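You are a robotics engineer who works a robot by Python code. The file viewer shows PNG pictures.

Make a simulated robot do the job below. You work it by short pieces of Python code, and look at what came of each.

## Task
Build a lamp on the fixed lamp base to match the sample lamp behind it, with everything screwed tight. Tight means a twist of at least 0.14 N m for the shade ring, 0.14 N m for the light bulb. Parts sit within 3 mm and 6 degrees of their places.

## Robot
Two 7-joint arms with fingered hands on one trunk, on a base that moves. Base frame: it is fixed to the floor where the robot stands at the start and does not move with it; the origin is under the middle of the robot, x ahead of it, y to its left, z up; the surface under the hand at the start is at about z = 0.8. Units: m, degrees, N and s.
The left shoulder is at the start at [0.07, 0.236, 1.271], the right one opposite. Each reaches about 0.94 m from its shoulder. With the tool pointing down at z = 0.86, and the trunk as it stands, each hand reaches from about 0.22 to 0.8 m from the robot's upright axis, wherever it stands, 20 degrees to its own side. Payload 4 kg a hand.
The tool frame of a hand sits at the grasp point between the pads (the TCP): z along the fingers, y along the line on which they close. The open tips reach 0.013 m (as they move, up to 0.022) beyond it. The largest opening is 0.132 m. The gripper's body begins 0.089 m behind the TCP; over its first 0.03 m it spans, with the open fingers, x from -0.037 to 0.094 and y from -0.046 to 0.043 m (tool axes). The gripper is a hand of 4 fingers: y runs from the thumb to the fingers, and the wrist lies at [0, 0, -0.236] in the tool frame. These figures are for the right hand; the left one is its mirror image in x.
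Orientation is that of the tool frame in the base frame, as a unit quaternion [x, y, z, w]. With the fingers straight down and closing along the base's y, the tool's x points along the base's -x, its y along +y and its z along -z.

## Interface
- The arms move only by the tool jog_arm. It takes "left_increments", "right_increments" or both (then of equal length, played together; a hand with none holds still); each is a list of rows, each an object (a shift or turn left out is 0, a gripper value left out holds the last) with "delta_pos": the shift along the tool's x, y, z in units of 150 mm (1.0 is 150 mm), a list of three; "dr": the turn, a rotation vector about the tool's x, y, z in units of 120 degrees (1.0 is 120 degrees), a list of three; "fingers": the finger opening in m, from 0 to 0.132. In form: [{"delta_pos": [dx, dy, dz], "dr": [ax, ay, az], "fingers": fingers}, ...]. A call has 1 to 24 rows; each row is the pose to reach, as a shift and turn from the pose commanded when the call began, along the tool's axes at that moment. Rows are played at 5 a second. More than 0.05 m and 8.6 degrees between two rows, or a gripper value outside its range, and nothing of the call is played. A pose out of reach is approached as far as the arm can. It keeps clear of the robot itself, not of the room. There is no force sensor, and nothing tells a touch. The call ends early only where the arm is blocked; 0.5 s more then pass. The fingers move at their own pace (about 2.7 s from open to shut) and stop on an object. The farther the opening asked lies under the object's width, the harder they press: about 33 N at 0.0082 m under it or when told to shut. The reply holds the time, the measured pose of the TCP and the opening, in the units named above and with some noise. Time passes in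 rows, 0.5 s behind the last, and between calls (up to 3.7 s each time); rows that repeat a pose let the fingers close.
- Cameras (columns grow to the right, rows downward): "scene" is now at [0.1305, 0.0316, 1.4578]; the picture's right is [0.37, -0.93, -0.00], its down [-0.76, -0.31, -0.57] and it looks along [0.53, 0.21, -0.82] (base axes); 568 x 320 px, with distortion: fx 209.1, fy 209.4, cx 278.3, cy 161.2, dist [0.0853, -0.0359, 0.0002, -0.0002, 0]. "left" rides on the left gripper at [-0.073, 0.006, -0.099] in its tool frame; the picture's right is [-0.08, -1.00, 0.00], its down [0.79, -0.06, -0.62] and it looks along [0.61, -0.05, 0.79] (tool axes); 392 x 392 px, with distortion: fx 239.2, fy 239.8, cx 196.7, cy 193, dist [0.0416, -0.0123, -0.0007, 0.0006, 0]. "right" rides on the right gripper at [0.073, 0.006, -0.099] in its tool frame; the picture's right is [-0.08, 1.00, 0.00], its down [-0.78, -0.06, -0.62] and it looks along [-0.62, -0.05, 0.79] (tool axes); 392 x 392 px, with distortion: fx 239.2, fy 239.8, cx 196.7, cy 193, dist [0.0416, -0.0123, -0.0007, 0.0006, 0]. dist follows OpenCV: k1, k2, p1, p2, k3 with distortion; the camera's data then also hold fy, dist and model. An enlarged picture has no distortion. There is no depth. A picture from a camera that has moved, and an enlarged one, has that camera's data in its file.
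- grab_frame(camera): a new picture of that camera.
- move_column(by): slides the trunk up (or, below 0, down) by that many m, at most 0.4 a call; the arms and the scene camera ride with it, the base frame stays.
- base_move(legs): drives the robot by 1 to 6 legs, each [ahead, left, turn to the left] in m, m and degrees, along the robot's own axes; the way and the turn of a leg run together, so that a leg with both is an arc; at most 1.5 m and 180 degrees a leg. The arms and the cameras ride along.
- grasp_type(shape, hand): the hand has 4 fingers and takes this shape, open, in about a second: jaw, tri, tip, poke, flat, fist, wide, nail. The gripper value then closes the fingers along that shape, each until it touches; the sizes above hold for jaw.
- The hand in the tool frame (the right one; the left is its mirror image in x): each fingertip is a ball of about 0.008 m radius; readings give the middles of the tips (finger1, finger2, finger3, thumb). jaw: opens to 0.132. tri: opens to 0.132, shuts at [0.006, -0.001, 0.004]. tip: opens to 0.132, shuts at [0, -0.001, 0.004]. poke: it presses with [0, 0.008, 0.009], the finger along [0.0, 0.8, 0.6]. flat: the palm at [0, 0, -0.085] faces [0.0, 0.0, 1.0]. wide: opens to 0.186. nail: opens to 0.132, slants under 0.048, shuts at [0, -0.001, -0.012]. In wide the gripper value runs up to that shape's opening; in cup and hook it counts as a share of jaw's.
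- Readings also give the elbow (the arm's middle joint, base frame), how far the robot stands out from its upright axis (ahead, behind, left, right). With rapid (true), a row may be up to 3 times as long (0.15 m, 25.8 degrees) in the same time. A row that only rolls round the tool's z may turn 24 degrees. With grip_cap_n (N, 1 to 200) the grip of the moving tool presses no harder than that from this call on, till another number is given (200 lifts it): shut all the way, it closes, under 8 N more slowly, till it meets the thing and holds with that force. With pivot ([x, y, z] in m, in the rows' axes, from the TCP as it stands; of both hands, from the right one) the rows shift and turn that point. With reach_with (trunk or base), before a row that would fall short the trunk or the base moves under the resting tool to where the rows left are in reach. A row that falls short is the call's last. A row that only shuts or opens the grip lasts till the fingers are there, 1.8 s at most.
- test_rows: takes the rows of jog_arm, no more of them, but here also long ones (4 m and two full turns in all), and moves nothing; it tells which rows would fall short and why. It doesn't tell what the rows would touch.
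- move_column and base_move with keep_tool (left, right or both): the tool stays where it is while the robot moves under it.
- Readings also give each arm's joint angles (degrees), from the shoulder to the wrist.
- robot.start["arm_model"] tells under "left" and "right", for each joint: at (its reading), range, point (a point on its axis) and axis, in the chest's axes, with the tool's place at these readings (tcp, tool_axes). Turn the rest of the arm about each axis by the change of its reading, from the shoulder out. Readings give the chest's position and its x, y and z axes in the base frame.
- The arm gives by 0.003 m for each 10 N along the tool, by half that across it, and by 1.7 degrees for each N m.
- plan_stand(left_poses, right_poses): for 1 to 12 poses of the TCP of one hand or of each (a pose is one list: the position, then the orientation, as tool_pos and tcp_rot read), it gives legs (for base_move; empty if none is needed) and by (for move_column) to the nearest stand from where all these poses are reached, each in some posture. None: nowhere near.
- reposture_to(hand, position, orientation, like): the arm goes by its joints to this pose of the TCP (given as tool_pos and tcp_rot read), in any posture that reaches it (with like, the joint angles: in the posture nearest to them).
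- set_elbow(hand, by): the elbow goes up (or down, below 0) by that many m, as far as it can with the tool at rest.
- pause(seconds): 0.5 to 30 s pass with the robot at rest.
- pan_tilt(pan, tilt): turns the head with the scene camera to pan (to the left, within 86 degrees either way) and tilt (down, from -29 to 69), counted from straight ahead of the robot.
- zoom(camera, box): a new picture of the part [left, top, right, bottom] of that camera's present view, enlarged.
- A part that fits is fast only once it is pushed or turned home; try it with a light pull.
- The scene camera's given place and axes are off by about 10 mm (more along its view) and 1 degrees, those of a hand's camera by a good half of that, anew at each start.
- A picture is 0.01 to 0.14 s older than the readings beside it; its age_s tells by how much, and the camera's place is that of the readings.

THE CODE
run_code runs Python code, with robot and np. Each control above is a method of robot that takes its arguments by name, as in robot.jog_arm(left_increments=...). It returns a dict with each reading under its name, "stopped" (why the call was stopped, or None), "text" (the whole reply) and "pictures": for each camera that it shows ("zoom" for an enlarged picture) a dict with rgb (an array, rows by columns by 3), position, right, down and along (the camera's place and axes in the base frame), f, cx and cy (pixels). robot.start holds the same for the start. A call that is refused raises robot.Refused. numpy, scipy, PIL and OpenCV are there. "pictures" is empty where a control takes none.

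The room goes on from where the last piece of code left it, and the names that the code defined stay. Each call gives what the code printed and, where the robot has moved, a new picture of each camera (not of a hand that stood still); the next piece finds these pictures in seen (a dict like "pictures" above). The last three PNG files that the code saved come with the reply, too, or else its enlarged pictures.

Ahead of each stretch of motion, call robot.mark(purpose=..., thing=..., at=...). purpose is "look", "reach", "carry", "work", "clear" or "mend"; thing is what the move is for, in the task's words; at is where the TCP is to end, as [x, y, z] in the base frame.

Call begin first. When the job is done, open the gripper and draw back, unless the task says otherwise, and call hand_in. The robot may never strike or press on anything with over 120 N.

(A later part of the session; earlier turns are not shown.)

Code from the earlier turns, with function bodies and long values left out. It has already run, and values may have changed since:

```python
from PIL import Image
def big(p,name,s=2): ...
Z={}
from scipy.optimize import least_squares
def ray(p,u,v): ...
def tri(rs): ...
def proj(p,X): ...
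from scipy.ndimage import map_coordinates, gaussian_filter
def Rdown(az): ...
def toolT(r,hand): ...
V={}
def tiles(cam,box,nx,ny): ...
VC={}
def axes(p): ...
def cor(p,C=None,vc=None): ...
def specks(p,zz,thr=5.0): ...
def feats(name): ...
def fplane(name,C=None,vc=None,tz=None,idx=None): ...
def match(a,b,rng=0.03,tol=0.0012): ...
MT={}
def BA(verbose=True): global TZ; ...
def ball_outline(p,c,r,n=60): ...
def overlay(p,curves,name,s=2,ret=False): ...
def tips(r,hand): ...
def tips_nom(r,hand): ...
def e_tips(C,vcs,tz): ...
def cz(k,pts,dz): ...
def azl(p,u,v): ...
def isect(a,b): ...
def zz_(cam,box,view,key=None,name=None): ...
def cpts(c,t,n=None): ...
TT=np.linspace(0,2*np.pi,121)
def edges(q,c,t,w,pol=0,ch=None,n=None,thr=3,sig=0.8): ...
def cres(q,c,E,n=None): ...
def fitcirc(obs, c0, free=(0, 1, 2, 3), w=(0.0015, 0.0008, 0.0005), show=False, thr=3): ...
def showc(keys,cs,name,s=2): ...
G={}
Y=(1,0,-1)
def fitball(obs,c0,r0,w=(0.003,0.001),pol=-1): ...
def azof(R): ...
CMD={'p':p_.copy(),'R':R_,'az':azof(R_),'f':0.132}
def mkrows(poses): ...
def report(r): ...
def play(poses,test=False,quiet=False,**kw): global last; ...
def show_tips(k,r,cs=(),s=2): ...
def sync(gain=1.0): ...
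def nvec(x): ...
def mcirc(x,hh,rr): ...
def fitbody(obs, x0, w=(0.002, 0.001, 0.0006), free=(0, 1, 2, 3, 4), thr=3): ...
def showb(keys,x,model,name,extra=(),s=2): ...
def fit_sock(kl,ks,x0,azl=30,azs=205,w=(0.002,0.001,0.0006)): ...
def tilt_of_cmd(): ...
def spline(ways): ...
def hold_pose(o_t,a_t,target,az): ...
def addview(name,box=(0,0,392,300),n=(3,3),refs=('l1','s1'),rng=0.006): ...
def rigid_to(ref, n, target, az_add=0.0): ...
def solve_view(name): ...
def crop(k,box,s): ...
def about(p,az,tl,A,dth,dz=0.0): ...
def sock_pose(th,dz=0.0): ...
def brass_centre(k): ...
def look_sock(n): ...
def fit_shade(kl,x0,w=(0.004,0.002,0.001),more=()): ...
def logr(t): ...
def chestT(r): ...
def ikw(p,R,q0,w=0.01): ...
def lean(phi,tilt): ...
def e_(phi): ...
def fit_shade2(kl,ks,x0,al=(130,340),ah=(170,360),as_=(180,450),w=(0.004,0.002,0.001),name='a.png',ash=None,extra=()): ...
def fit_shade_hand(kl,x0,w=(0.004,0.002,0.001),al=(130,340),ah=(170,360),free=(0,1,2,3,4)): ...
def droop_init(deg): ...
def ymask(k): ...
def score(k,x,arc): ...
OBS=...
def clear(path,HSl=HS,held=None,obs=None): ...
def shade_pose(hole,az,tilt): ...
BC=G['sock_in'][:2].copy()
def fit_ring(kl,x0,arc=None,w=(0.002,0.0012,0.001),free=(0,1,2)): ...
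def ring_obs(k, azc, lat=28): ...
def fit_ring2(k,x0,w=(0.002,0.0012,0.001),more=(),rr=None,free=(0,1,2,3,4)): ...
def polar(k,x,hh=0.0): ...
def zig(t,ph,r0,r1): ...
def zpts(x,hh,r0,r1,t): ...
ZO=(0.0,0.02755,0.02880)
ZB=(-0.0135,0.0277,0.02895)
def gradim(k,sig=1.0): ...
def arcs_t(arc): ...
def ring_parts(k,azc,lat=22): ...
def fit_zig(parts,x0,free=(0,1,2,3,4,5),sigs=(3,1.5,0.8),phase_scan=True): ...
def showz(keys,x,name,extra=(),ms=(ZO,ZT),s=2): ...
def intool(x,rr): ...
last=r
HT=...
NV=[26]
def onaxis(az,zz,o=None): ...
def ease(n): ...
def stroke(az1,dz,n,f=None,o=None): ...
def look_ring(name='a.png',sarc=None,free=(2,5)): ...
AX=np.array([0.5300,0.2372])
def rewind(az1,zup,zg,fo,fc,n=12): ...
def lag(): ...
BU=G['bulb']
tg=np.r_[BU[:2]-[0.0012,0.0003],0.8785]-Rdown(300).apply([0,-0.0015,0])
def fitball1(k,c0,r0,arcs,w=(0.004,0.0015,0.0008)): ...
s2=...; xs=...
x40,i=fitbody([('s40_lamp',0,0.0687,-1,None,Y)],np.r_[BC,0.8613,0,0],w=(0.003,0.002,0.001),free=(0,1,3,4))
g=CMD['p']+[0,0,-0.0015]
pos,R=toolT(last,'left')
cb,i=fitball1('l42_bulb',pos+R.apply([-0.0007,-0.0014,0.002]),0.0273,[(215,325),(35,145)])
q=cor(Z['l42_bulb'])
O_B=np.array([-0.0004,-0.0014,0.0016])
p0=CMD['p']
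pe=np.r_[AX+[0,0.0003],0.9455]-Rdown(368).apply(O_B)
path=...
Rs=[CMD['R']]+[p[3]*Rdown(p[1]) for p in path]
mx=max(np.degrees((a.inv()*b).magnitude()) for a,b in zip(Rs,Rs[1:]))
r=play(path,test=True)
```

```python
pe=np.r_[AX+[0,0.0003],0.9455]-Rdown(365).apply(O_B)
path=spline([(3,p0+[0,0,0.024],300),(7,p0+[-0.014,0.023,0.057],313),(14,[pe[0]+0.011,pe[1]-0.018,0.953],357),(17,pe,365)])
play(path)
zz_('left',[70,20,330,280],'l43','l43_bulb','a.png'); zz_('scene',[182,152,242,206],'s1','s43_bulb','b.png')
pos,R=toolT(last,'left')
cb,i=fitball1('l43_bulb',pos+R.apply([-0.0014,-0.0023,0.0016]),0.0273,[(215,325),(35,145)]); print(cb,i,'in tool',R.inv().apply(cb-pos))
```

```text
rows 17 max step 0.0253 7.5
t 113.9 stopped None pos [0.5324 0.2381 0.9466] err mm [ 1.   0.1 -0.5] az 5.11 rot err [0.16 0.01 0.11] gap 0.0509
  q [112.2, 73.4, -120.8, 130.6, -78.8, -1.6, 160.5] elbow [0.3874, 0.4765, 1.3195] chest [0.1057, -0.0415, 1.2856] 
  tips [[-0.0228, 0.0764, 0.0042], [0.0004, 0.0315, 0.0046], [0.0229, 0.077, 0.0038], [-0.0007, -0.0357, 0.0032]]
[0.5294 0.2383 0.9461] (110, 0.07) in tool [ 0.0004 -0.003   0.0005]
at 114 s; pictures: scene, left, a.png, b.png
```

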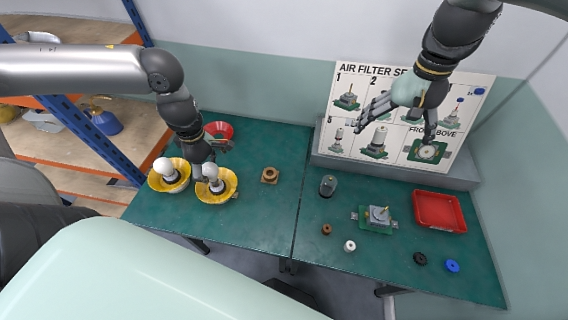

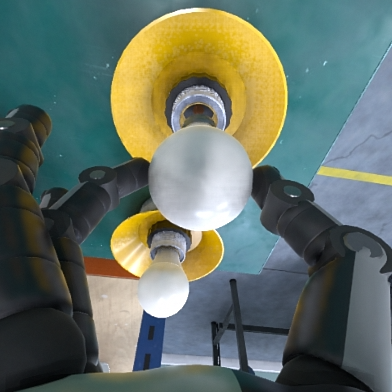

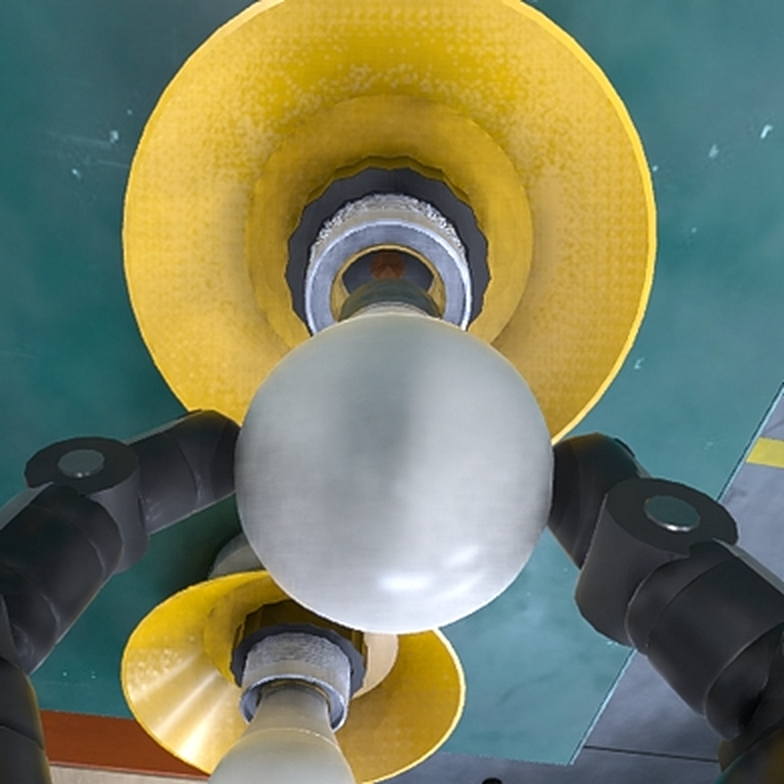

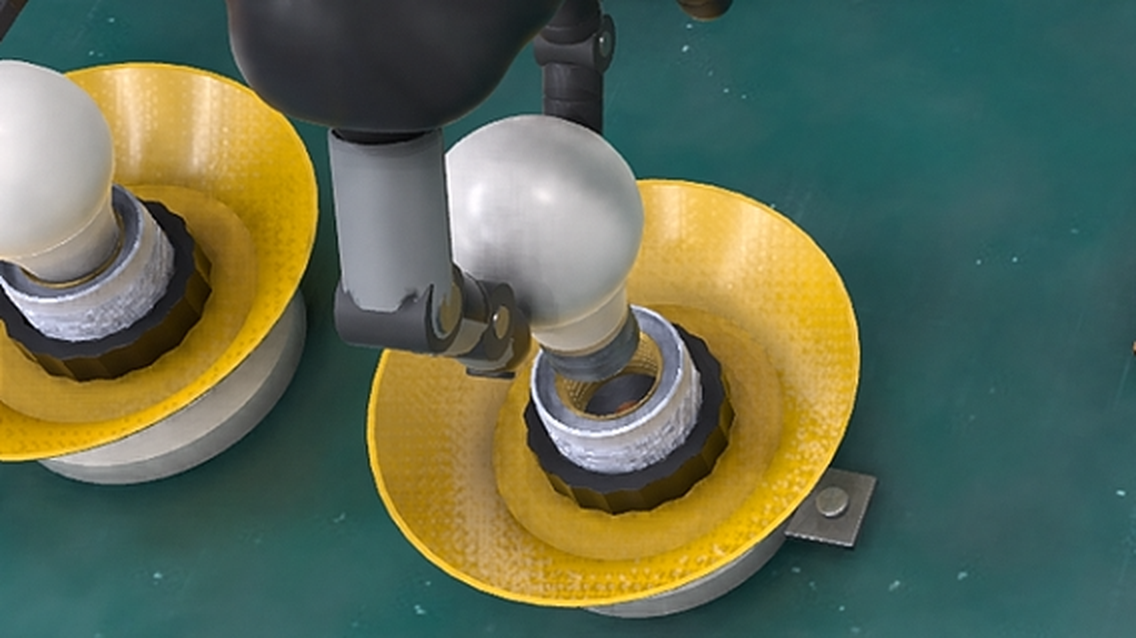

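```python
def fixcam(v,k,azc,more=True):
    VC[v]=np.zeros(6)
    x,i=fitbody([(k,0,0.0687,-1,(azc-110,azc+110),Y)],np.r_[x40[:3],0,0],w=(0.004,0.002,0.001),free=(0,1,2))
    err=x[:3]-np.r_[x40[:2],0.8611]; VC[v]=np.r_[-axes(Z[k]).T@err,0,0,0]
    c,j=fitcirc([(k,-1,(azc-90,azc+90))],G['sock_in'],free=(0,1),w=(0.0015,0.0008))
    print('cam shift',np.round(-err*1000,1),i,'socket then off by',np.round((c[:2]-BC)*1000,1),j); return -err
zz_('left',[80,0,320,240],'l43','l43_all')
sh=fixcam('l43','l43_all',275)
zz_('left',[160,80,240,160],'l43','l43_cap'); zz_('scene',[200,172,230,198],'s1','s43_cap')
cb,i=fitball1('l43_bulb',cb+sh,0.0273,[(215,325),(35,145)]); print('hand',cb,i)
cs_,i=fitball1('s43_bulb',cb,0.0273,[(-30,140)],w=(0.002,0.001)); print('scene',cs_,i)
o1,o2_=cor(Z['l43_bulb'])['position'],cor(Z['s43_bulb'])['position']
cb2,e2=tri([(o1,(cb-o1)/np.linalg.norm(cb-o1)),(o2_,(cs_-o2_)/np.linalg.norm(cs_-o2_))]); print('both',cb2,e2)
cs=[[*cb2[:2],cb2[2]-0.046,0.0135],[*cb2[:2],cb2[2]-0.060,0.013],G['sock_in']]
showc(['l43_cap'],cs,'a.png'); showc(['s43_cap'],cs,'b.png')
```

```text
cam shift [ 1.2 -0.4 -1.2] [(74, 0.02)] socket then off by [-0.4  0. ] [(55, 0.11)]
hand [0.5306 0.2379 0.9449] (110, 0.07)
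scene [0.5267 0.2345 0.9514] (86, 0.11)
both [0.5305 0.2381 0.9445] [4.466936699466804e-05, 4.466936699468284e-05]
at 114 s; pictures: a.png, b.png
```

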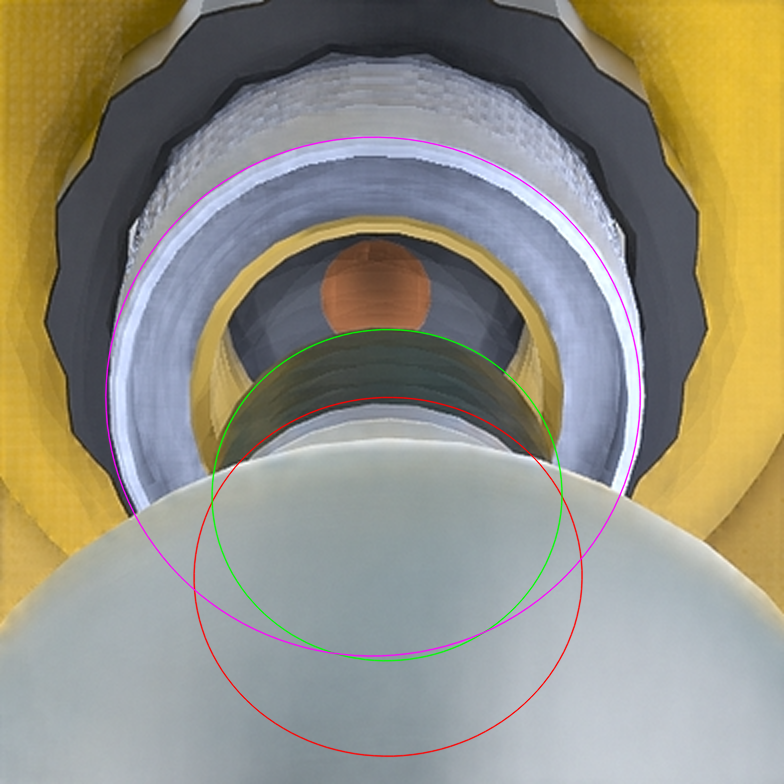

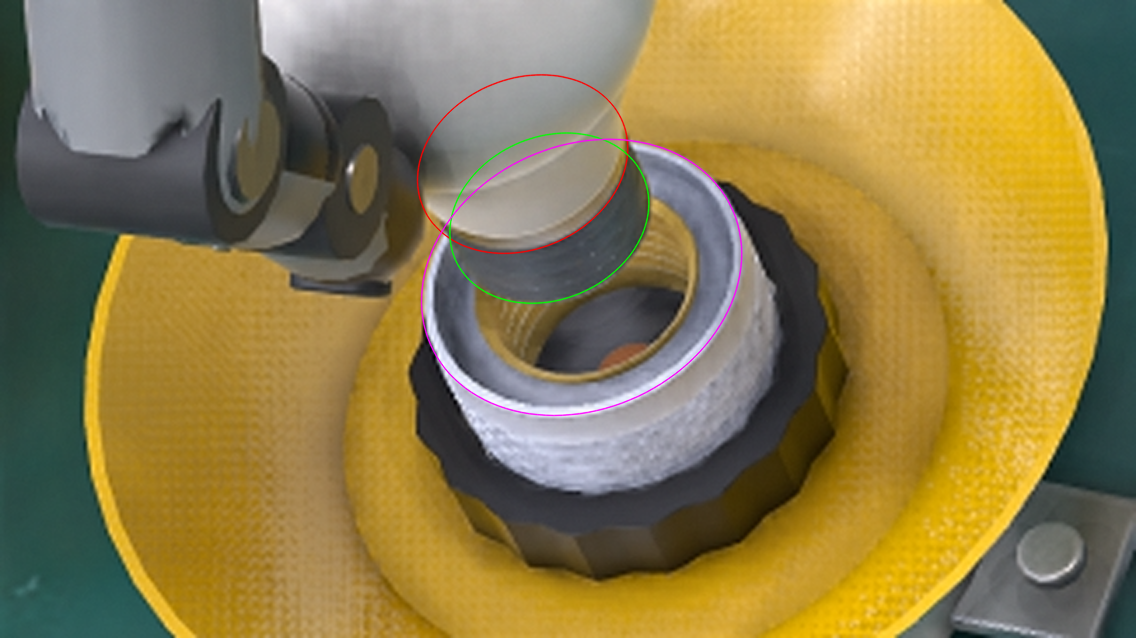

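```python
p0=CMD['p']; dxy=np.array([0.0008,0.0003])
robot.mark(purpose='work',thing='light bulb',at=[float(BC[0]),float(BC[1]),0.91])
play(spline([(3,p0+np.r_[dxy,-0.013],365),(9,p0+np.r_[dxy,-0.0295],365)]))
NV[0]=44
def look_bulb(name='a.png',sarc=None):
    n=NV[0]; NV[0]+=1; v='l%d'%n; kl=v+'_bulb'; ks='s%d_bulb'%n
    pos,R=toolT(last,'left'); azc=azof(R)-90
    zz_('left',[60,0,340,280],v,kl); zz_('scene',[182,158,242,212],'s1',ks)
    VC[v]=np.zeros(6)
    x,i=fitbody([(kl,0,0.0687,-1,(azc-100,azc+100),Y)],np.r_[x40[:3],0,0],w=(0.004,0.002,0.001),free=(0,1,2))
    err=x[:3]-np.r_[x40[:2],0.8611]; VC[v]=np.r_[-axes(Z[kl]).T@err,0,0,0]; tp=pos-err
    cb,j=fitball1(kl,tp+R.apply([-0.0005,-0.0025,0.001]),0.0273,[(215,325),(35,145)],w=(0.005,0.002,0.001,0.0008))
    print('cam shift',np.round(-err*1000,1),i,'bulb',cb,j,'off',np.round((cb[:2]-BC)*1000,1),'in tool',R.inv().apply(cb-tp),'true-cmd',np.round((tp-CMD['p'])*1000,1))
    zs=None
    if sarc:
        cs_,i=fitball1(ks,np.r_[BC,cb[2]],0.0273,sarc,w=(0.002,0.001)); o=cor(Z[ks])['position']; d=cs_-o
        t=((BC-o[:2])@d[:2])/(d[:2]@d[:2]); zs=o+d*t; print('scene, on the axis',zs,i)
    ims=[overlay(cor(Z[k]),[ball_outline(cor(Z[k]),cb,0.0273),proj(cor(Z[k]),cpts(G['sock_in'],TT))],None,ret=True) for k in (kl,ks)]
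    Image.fromarray(np.hstack([ims[0],np.pad(ims[1],((0,146),(0,0),(0,0)))])).save(name); return cb,tp
cb,tp=look_bulb(sarc=[(-30,130)])
```

```text
rows 9 max step 0.0055 0.0
t 115.9 stopped None pos [0.5323 0.2384 0.92  ] err mm [0.1 0.1 2.4] az 5.03 rot err [-0.01  0.16  0.03] gap 0.0509
  q [110.7, 72.3, -124.8, 128.6, -74.3, -4.5, 158.9] elbow [0.3936, 0.47, 1.3131] chest [0.1051, -0.0437, 1.2856] 
  tips [[-0.0228, 0.0764, 0.0042], [-0.0002, 0.0301, 0.0034], [0.0229, 0.077, 0.0038], [-0.0007, -0.0357, 0.0032]]
cam shift [ 0.5  1.3 -0.3] [(67, 0.02)] bulb [0.5315 0.2381 0.9199] (110, 0.05) off [-0.  -0.3] in tool [-0.0015 -0.0015 -0.0002] true-cmd [0.7 1.4 2.1]
scene, on the axis [0.5316 0.2383 0.9196] (81, 0.09)
at 116 s; pictures: scene, left, a.png
```

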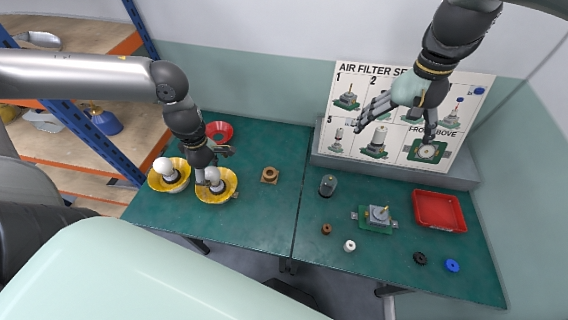

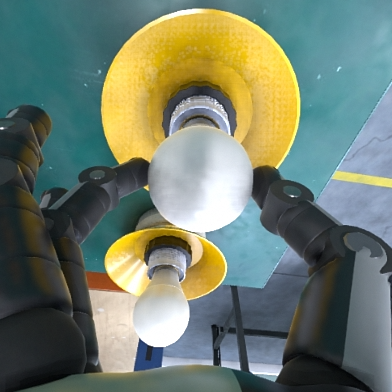

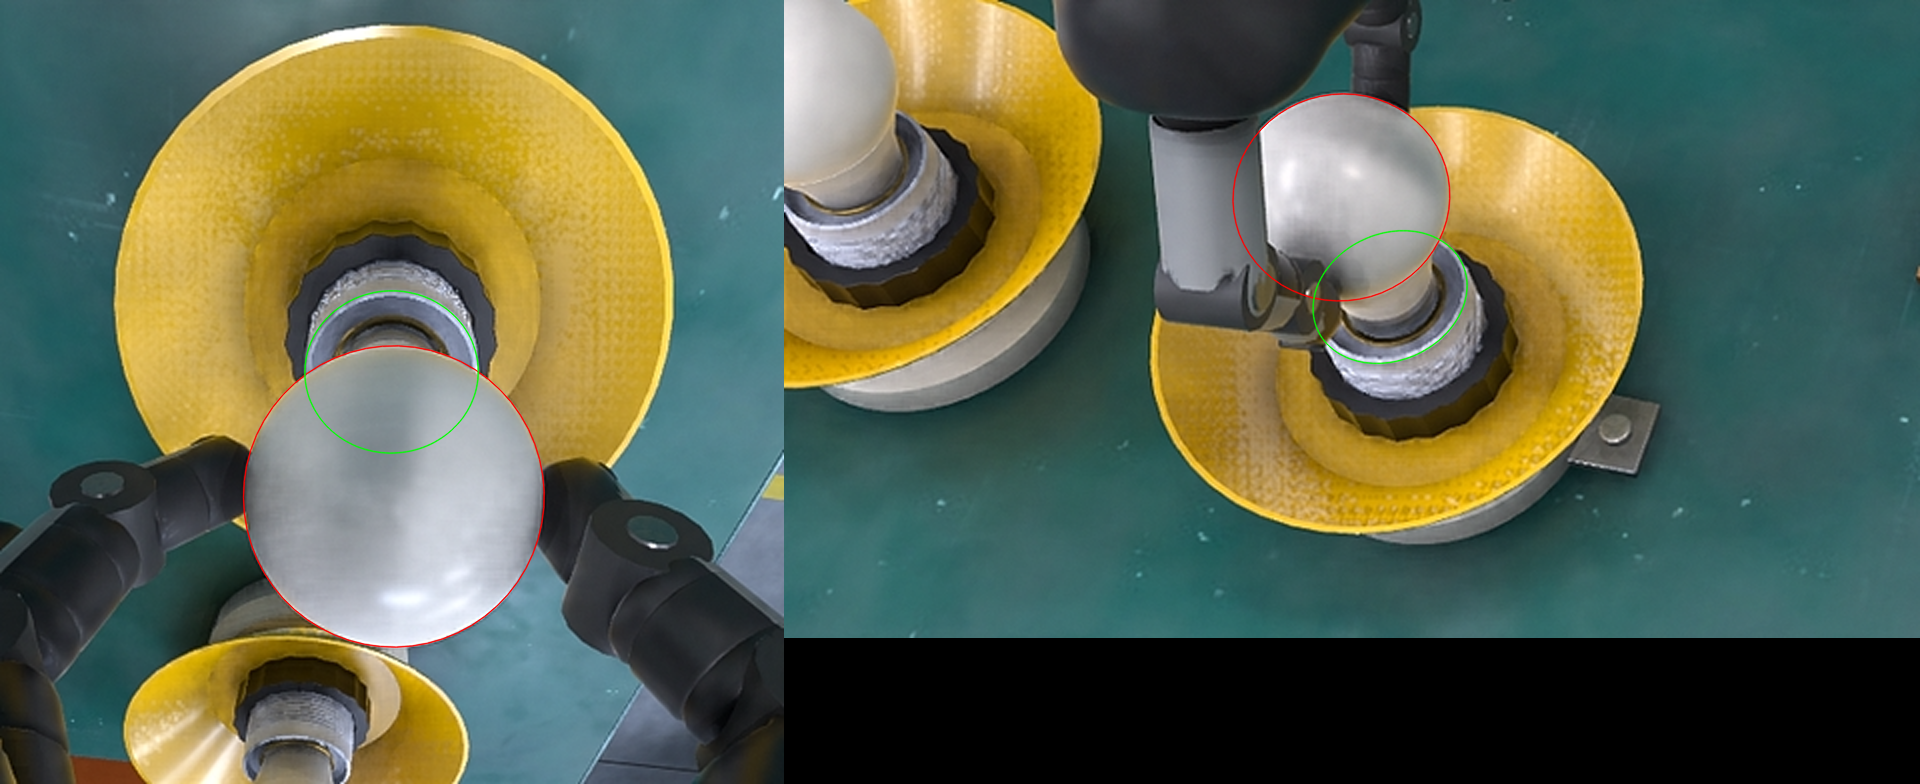

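```python
AX=np.array([0.5305,0.2377]); O_R=np.array([-0.0003,-0.0014,0.0])
path=stroke(55,-0.0012,20)
r=play(path,test=True)
if 'every row is in reach' in r['text']:
    play(path); print('lag',lag())
    cb,tp=look_bulb(sarc=[(-30,130)])
```

```text
every row is in reach
left fingertips at the last pose, as now bent (base frame): [[0.595, 0.289, 0.912], [0.549, 0.265, 0.912], [0.557, 0.316, 0.912], [0.511, 0.21, 0.913]]
t 120.3 stopped None pos [0.5315 0.2394 0.9149] err mm [ 0.4  0.4 -1.5] az 55.2 rot err [-0.18  0.18  0.2 ] gap 0.0498
  q [114.5, 71.6, -130.4, 128.9, -71.9, -4.7, -150.8] elbow [0.3967, 0.4722, 1.3229] chest [0.1056, -0.0419, 1.2841] 
  tips [[-0.0228, 0.0764, 0.0042], [-0.0003, 0.0301, 0.0042], [0.0229, 0.077, 0.0038], [0.0, -0.0351, 0.0031]]
lag 0.14
cam shift [0.1 1.2 1.5] [(64, 0.09)] bulb [0.5312 0.238  0.9198] (111, 0.06) off [-0.3 -0.4] in tool [-0.0012 -0.0023 -0.0034] true-cmd [0.5 1.6 0. ]
scene, on the axis [0.5329 0.2369 0.9197] (73, 0.21)
at 120 s; pictures: scene, left, a.png
```

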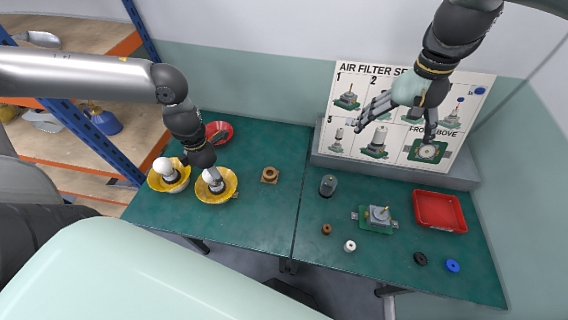

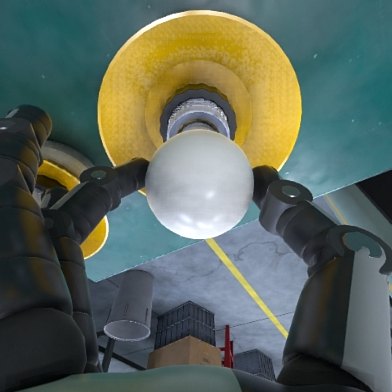

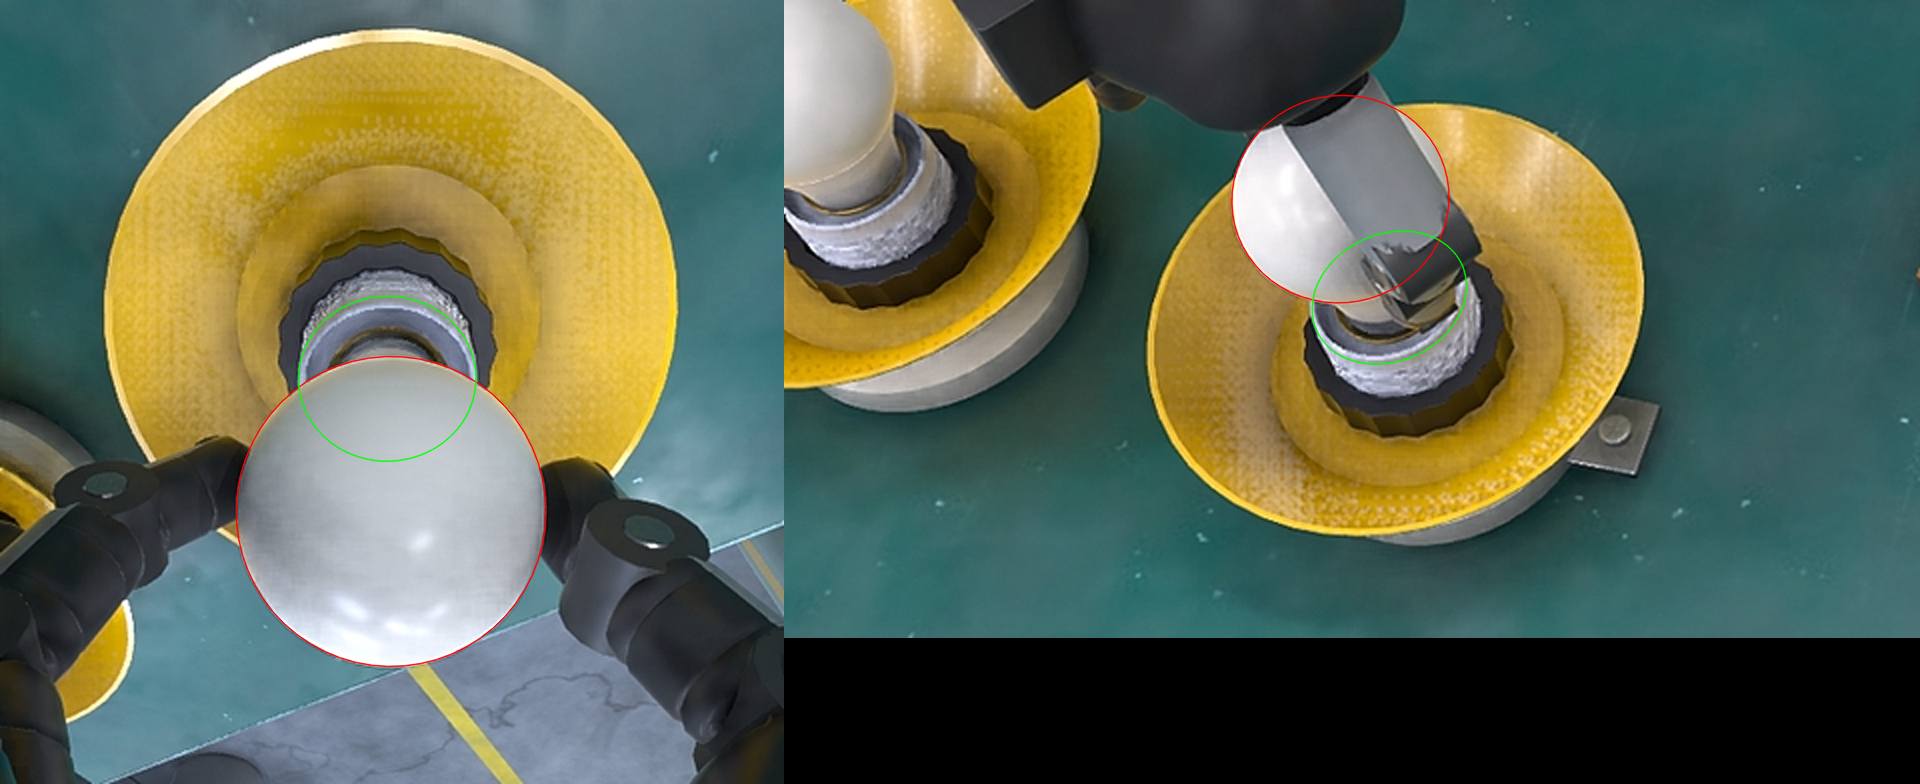

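```python
zz_('scene',[196,170,236,206],'s1','s45_z')
for k in ['s40_lamp','s43_bulb','s44_bulb','s45_bulb','s45_z']:
    xs,s2=fit_zig([(k,ZO,(170,320)),(k,ZB,(175,275))],np.r_[BC,0.8471,0,0,9.5],free=(0,1,5),sigs=(3,1.5,0.7),phase_scan=True)
    x_,i=fitbody([(k,0,0.0687,-1,(130,380),Y)],np.r_[BC,0.8613,0,0],w=(0.003,0.002,0.001),free=(0,1,3,4))
    c,j=fitcirc([(k,-1,(170,300))],G['sock_in'],free=(0,1),w=(0.002,0.001,0.0006))
    print(k,'ring',xs[[0,1,2,5]],s2,'shade',x_[:2],np.degrees(x_[3:]),'socket',c[:2],j)
a=np.hstack([np.array(crop(k,(170,60,450,300),3)) for k in ['s44_bulb','s45_bulb']]); Image.fromarray(a).save('a.png')
showz(['s45_z'],np.r_[BC,0.8471,0,0,9.5],'b.png',extra=[G['sock_in']],ms=(ZO,ZB))
zz_('left',[130,50,270,190],'l45','l45_z','c.png');
```

```text
s40_lamp ring [0.5315 0.2384 0.8471 9.5586] 65.12 shade [0.5312 0.2373] [0.0422 0.0499] socket [0.5314 0.2384] [(42, 0.02)]
s43_bulb ring [0.5316 0.2382 0.8471 9.1746] 63.31 shade [0.5313 0.2372] [-0.0484 -0.0279] socket [0.5315 0.2383] [(41, 0.01)]
s44_bulb ring [0.5316 0.2381 0.8471 9.2989] 63.69 shade [0.5312 0.2372] [-0.087   0.0265] socket [0.5316 0.2383] [(39, 0.02)]
s45_bulb ring [0.5326 0.2394 0.8471 3.2348] 62.24 shade [0.5315 0.2372] [-0.8592 -1.6097] socket [0.5324 0.2395] [(39, 0.0)]
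s45_z ring [0.5325 0.2394 0.8471 3.2982] 61.6 shade [0.5313 0.2371] [-0.5348 -1.4267] socket [0.5324 0.2395] [(39, 0.1)]
at 120 s; pictures: a.png, b.png, c.png
```

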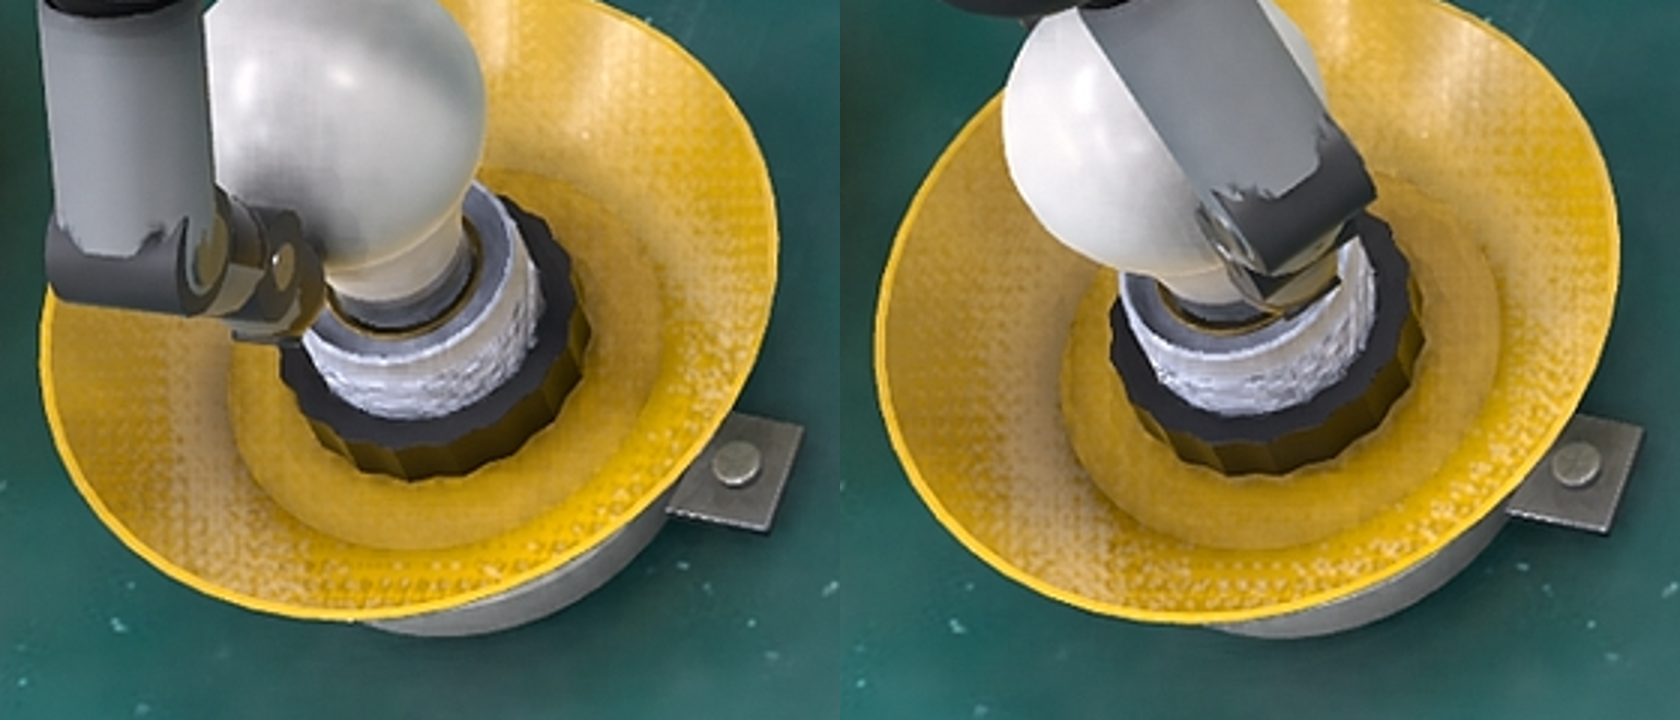

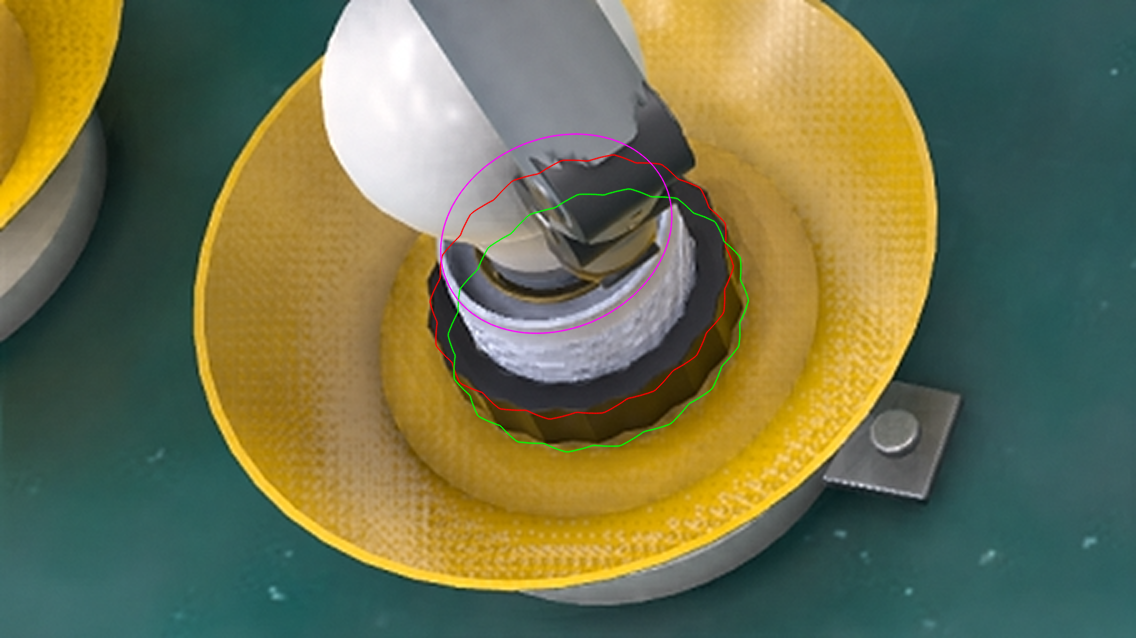

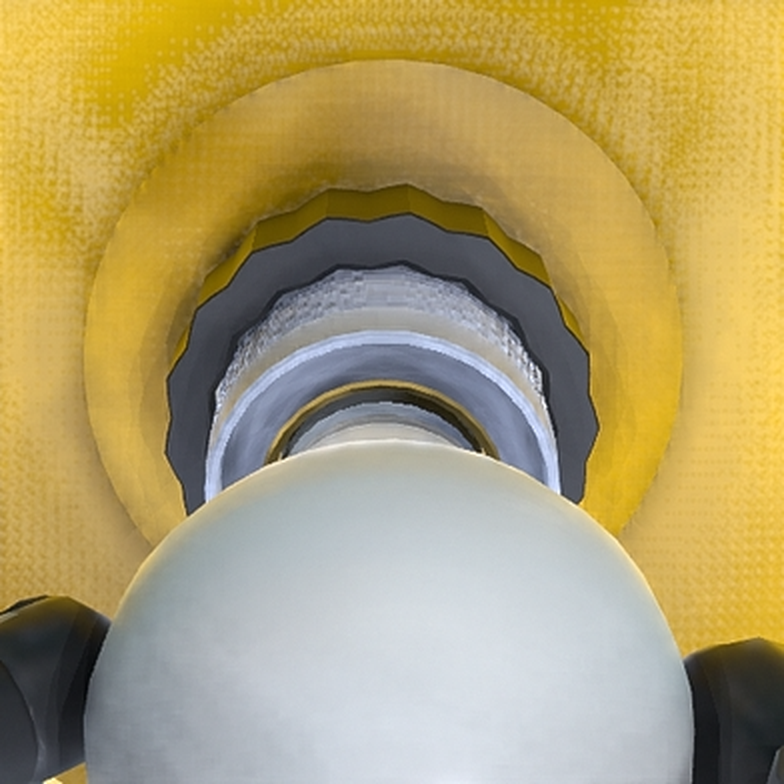

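```python
VC['l45']=np.zeros(6)
addview('l45',box=(0,0,392,300),refs=('l1','l4','l0','s1','l20'),rng=0.006); solve_view('l45')
x_,i=fitbody([('s45_z',0,0.0687,-1,(130,380),Y),('s45_bulb',0,0.0687,-1,(130,380),Y),('l45_bulb',0,0.0687,-1,(215,425),Y)],np.r_[BC,0.8625,0,0],w=(0.004,0.002,0.001)); print('shade',x_,np.degrees(x_[3:]),i); xsh=x_
xs,s2=fit_zig([('s45_z',ZO,(170,320)),('s45_z',ZB,(175,275)),('l45_z',ZO,(235,415)),('l45_z',ZB,(280,370))],np.r_[BC,0.849,0,0,3.3],sigs=(4,2,1.2,0.7),phase_scan=False); print('ring',xs,s2,np.degrees(xs[3:5]))
xk,i=fitbody([('s45_z',0,0.0214,-1,(150,300),None),('l45_z',0,0.0214,-1,(235,415),None)],np.r_[BC,0.869,xs[3:5]],w=(0.002,0.001,0.0006),free=(0,1,2)); print('socket top',xk,i)
cb,j=fitball1('l45_bulb',np.r_[BC,0.92],0.0273,[(215,325),(35,145)],w=(0.005,0.002,0.001,0.0008)); print('bulb',cb,j)
pos,R=toolT(last,'left'); q=cor(Z['l45_bulb']); print('cam shift',(q['position']-cor(Z['l45_bulb'],vc=np.zeros(6))['position'])*1000)
showz(['l45_z','s45_z'],xs,'a.png',extra=[np.r_[xk[:3],0.0214]],ms=(ZO,ZB))
showb(['l45_bulb','s45_bulb'],xsh,[(0,0.0687),(-0.028,0.042)],'b.png')
```

```text
l45 l1 65 11
l45 l4 65 5
l45 l0 65 13
l45 s1 65 17
l45 l20 65 3
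l45 [-1.09  1.22 -0.61  0.03 -0.04 -0.05] rms 0.36
shade [ 0.5311  0.2371  0.862  -0.012  -0.0325] [-0.6882 -1.8595] [(69, 0.02), (84, 0.01), (69, 0.07)]
ring [ 0.5312  0.2385  0.85   -0.0151 -0.0228  3.3796] 62.52 [-0.8672 -1.309 ]
socket top [ 0.5314  0.2385  0.87   -0.0151 -0.0228] [(44, 0.01), (48, 0.04)]
bulb [0.5313 0.2381 0.9195] (111, 0.06)
cam shift [0.054  1.2377 1.232 ]
at 120 s; pictures: a.png, b.png
```

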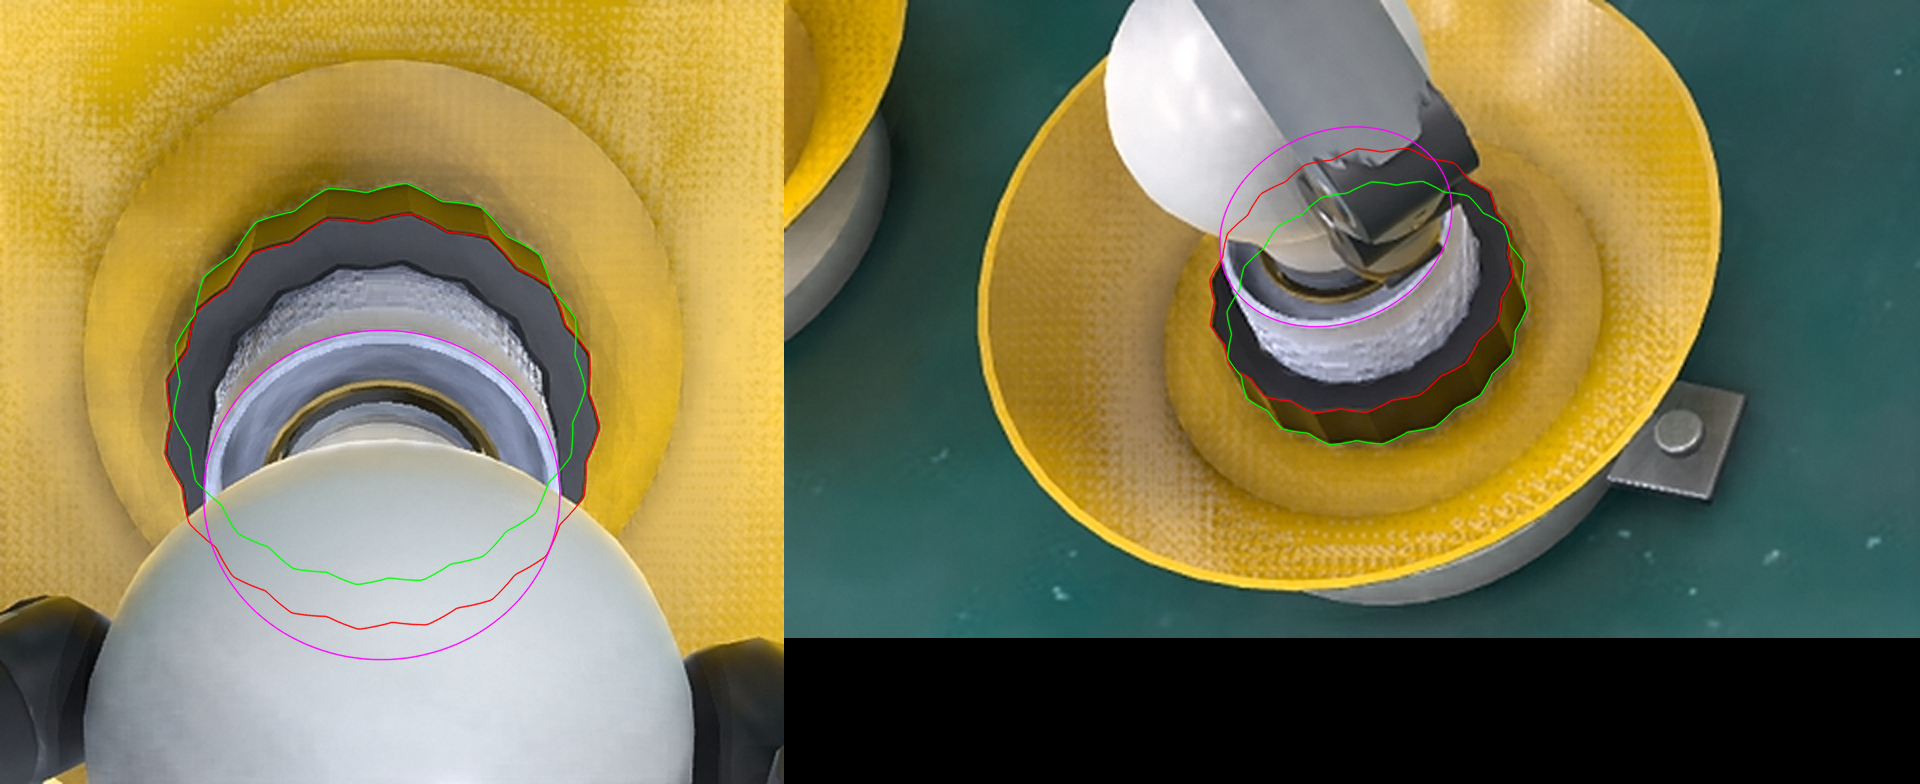

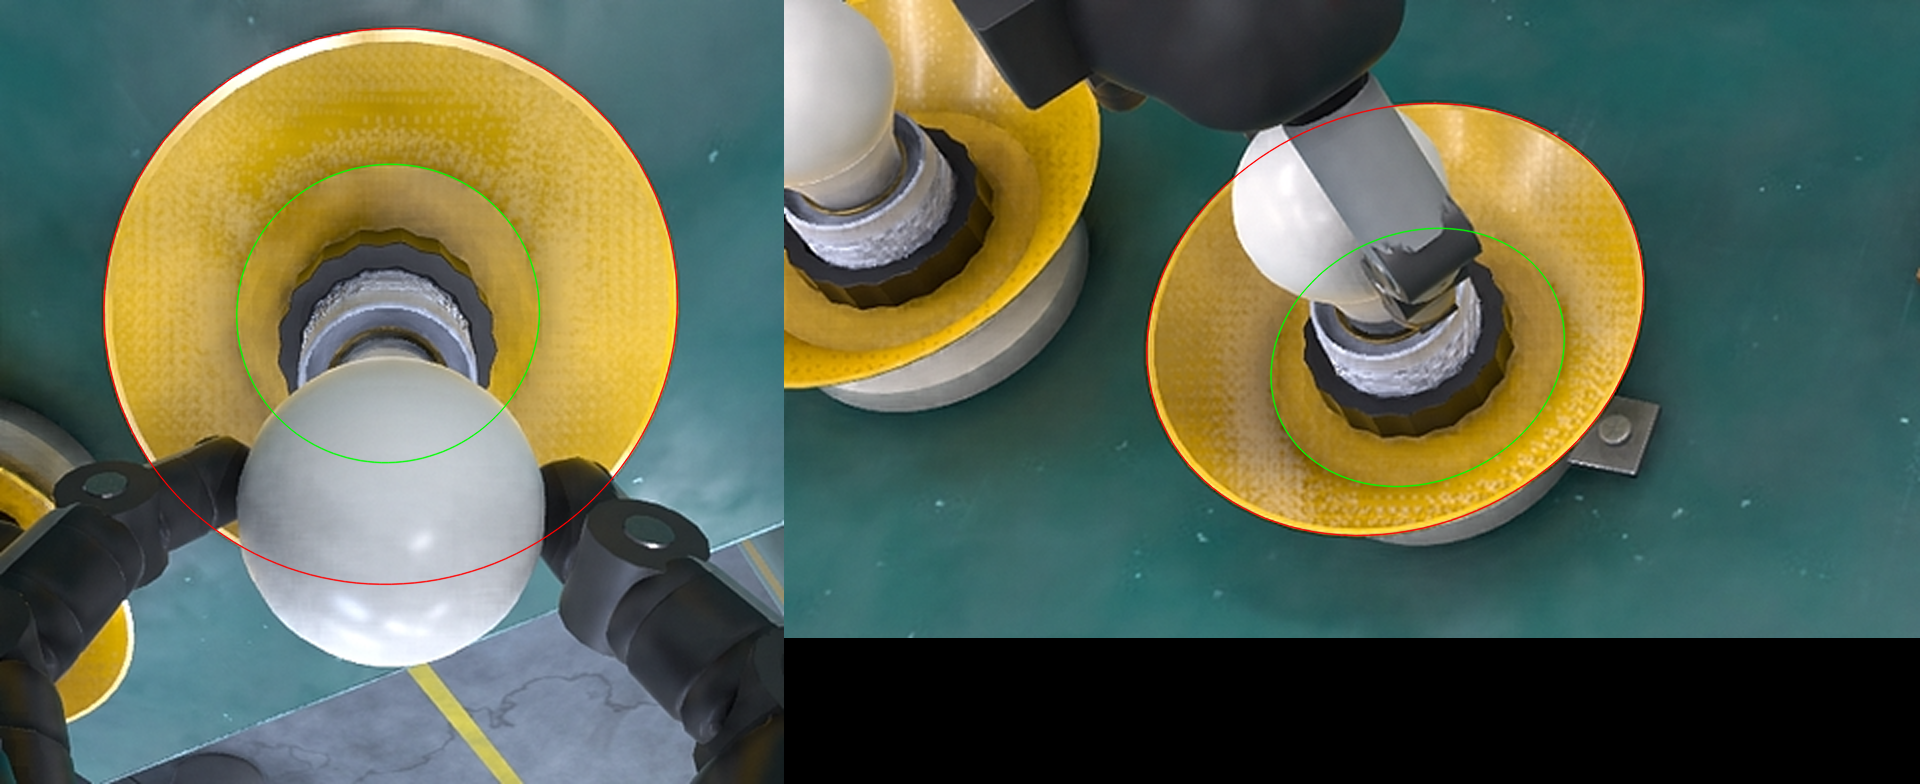

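```python
robot.mark(purpose='mend',thing='lamp socket',at=[float(BC[0]),float(BC[1]),0.912])
z0=CMD['p'][2]
path=[(onaxis(58,z0),58,None),(onaxis(61,z0),61,None)]+[(onaxis(61,z0-dz)+np.array([0.0004,0.0006,0])*dz/0.009,61,None) for dz in (0.0015,0.004,0.0065,0.0085,0.009)]
play(path,grip_cap_n=15)
def look_all(name='a.png',ph0=None,sarc=(170,320)):
    n=NV[0]; NV[0]+=1; v='l%d'%n; kl=v+'_bulb'; ks='s%d_z'%n; kz=v+'_z'
    pos,R=toolT(last,'left'); azc=azof(R)-90
    VC[v]=np.zeros(6)
    V[v]=tiles('left',[0,0,392,260],3,2); feats(v)
    for b in ('l1','l4','l0','s1','s0','l20'):
        m=np.array(match(v,b,rng=0.005))
        if len(m)>=8: MT[v,b]=m
    solve_view(v)
    zz_('left',[60,0,340,280],v,kl); zz_('left',[125,50,275,200],v,kz); zz_('scene',[190,164,242,210],'s1',ks)
    shf=cor(Z[kl])['position']-cor(Z[kl],vc=np.zeros(6))['position']; tp=pos+shf
    x_,i=fitbody([(ks,0,0.0687,-1,(130,380),Y),(kl,0,0.0687,-1,(azc-100,azc+100),Y)],np.r_[BC,0.8615,0,0],w=(0.004,0.002,0.001)); print('shade',x_[:3],np.degrees(x_[3:]),i)
    parts=[(ks,ZO,sarc),(ks,ZB,(max(175,sarc[0]),275)),(kz,ZO,(azc-80,azc+80)),(kz,ZB,(azc-45,azc+45))]
    xs,s2=max((fit_zig(parts,np.r_[BC,z_,0,0,5],free=(0,1,2,5),sigs=(2.5,1.2,0.7)) for z_ in (0.8471,0.8495)),key=lambda t:t[1]); print('ring',xs[[0,1,2,5]],s2)
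    xk,i=fitbody([(ks,0,0.0214,-1,(max(170,sarc[0]),300),None),(kz,0,0.0214,-1,(azc-80,azc+80),None)],np.r_[xs[:2],xs[2]+0.0201,0,0],w=(0.001,0.0006),free=(0,1,2)); print('socket top',xk[:3],i)
    cb,j=fitball1(kl,tp+R.apply([-0.0005,-0.0025,0.001]),0.0273,[(215,325),(35,145)],w=(0.007,0.004,0.002,0.001,0.0008))
    print('bulb',cb,j,'over socket',round((cb[2]-xk[2])*1000,1),'in tool',R.inv().apply(cb-tp),'true-cmd',np.round((tp-CMD['p'])*1000,1))
    showz([kz,ks],xs,name,extra=[np.r_[xk[:3],0.0214]],ms=(ZO,ZB)); return xs,xk,cb,tp
xs,xk,cb,tp=look_all()
```

```text
t 122.2 stopped None pos [0.5318 0.2408 0.907 ] err mm [ 0.5  1.1 -0.4] az 61.04 rot err [ 0.08 -0.14  0.04] gap 0.0419
  q [112.7, 71.5, -130.3, 128.3, -70.9, -6.1, -145.4] elbow [0.3978, 0.4685, 1.3174] chest [0.1052, -0.0421, 1.2845] 
  tips [[-0.0221, 0.0777, 0.0032], [0.0001, 0.0244, 0.0039], [0.0236, 0.0773, 0.0029], [0.0003, -0.0319, 0.0028]]
l46 [-0.26  0.3  -0.76  0.02 -0.04  0.08] rms 0.58
shade [0.5305 0.2368 0.8609] [-0.1936 -0.23  ] [(84, 0.01), (67, 0.07)]
ring [ 0.5305  0.2369  0.855  12.1983] 61.26
socket top [0.5312 0.2376 0.8751] [(28, 0.07), (43, 0.1)]
bulb [0.5408 0.2338 0.9272] (92, 0.41) over socket 52.1 in tool [-0.0111 -0.002  -0.0194] true-cmd [0.8 1.3 0.4]
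at 122 s; pictures: scene, left, a.png
```

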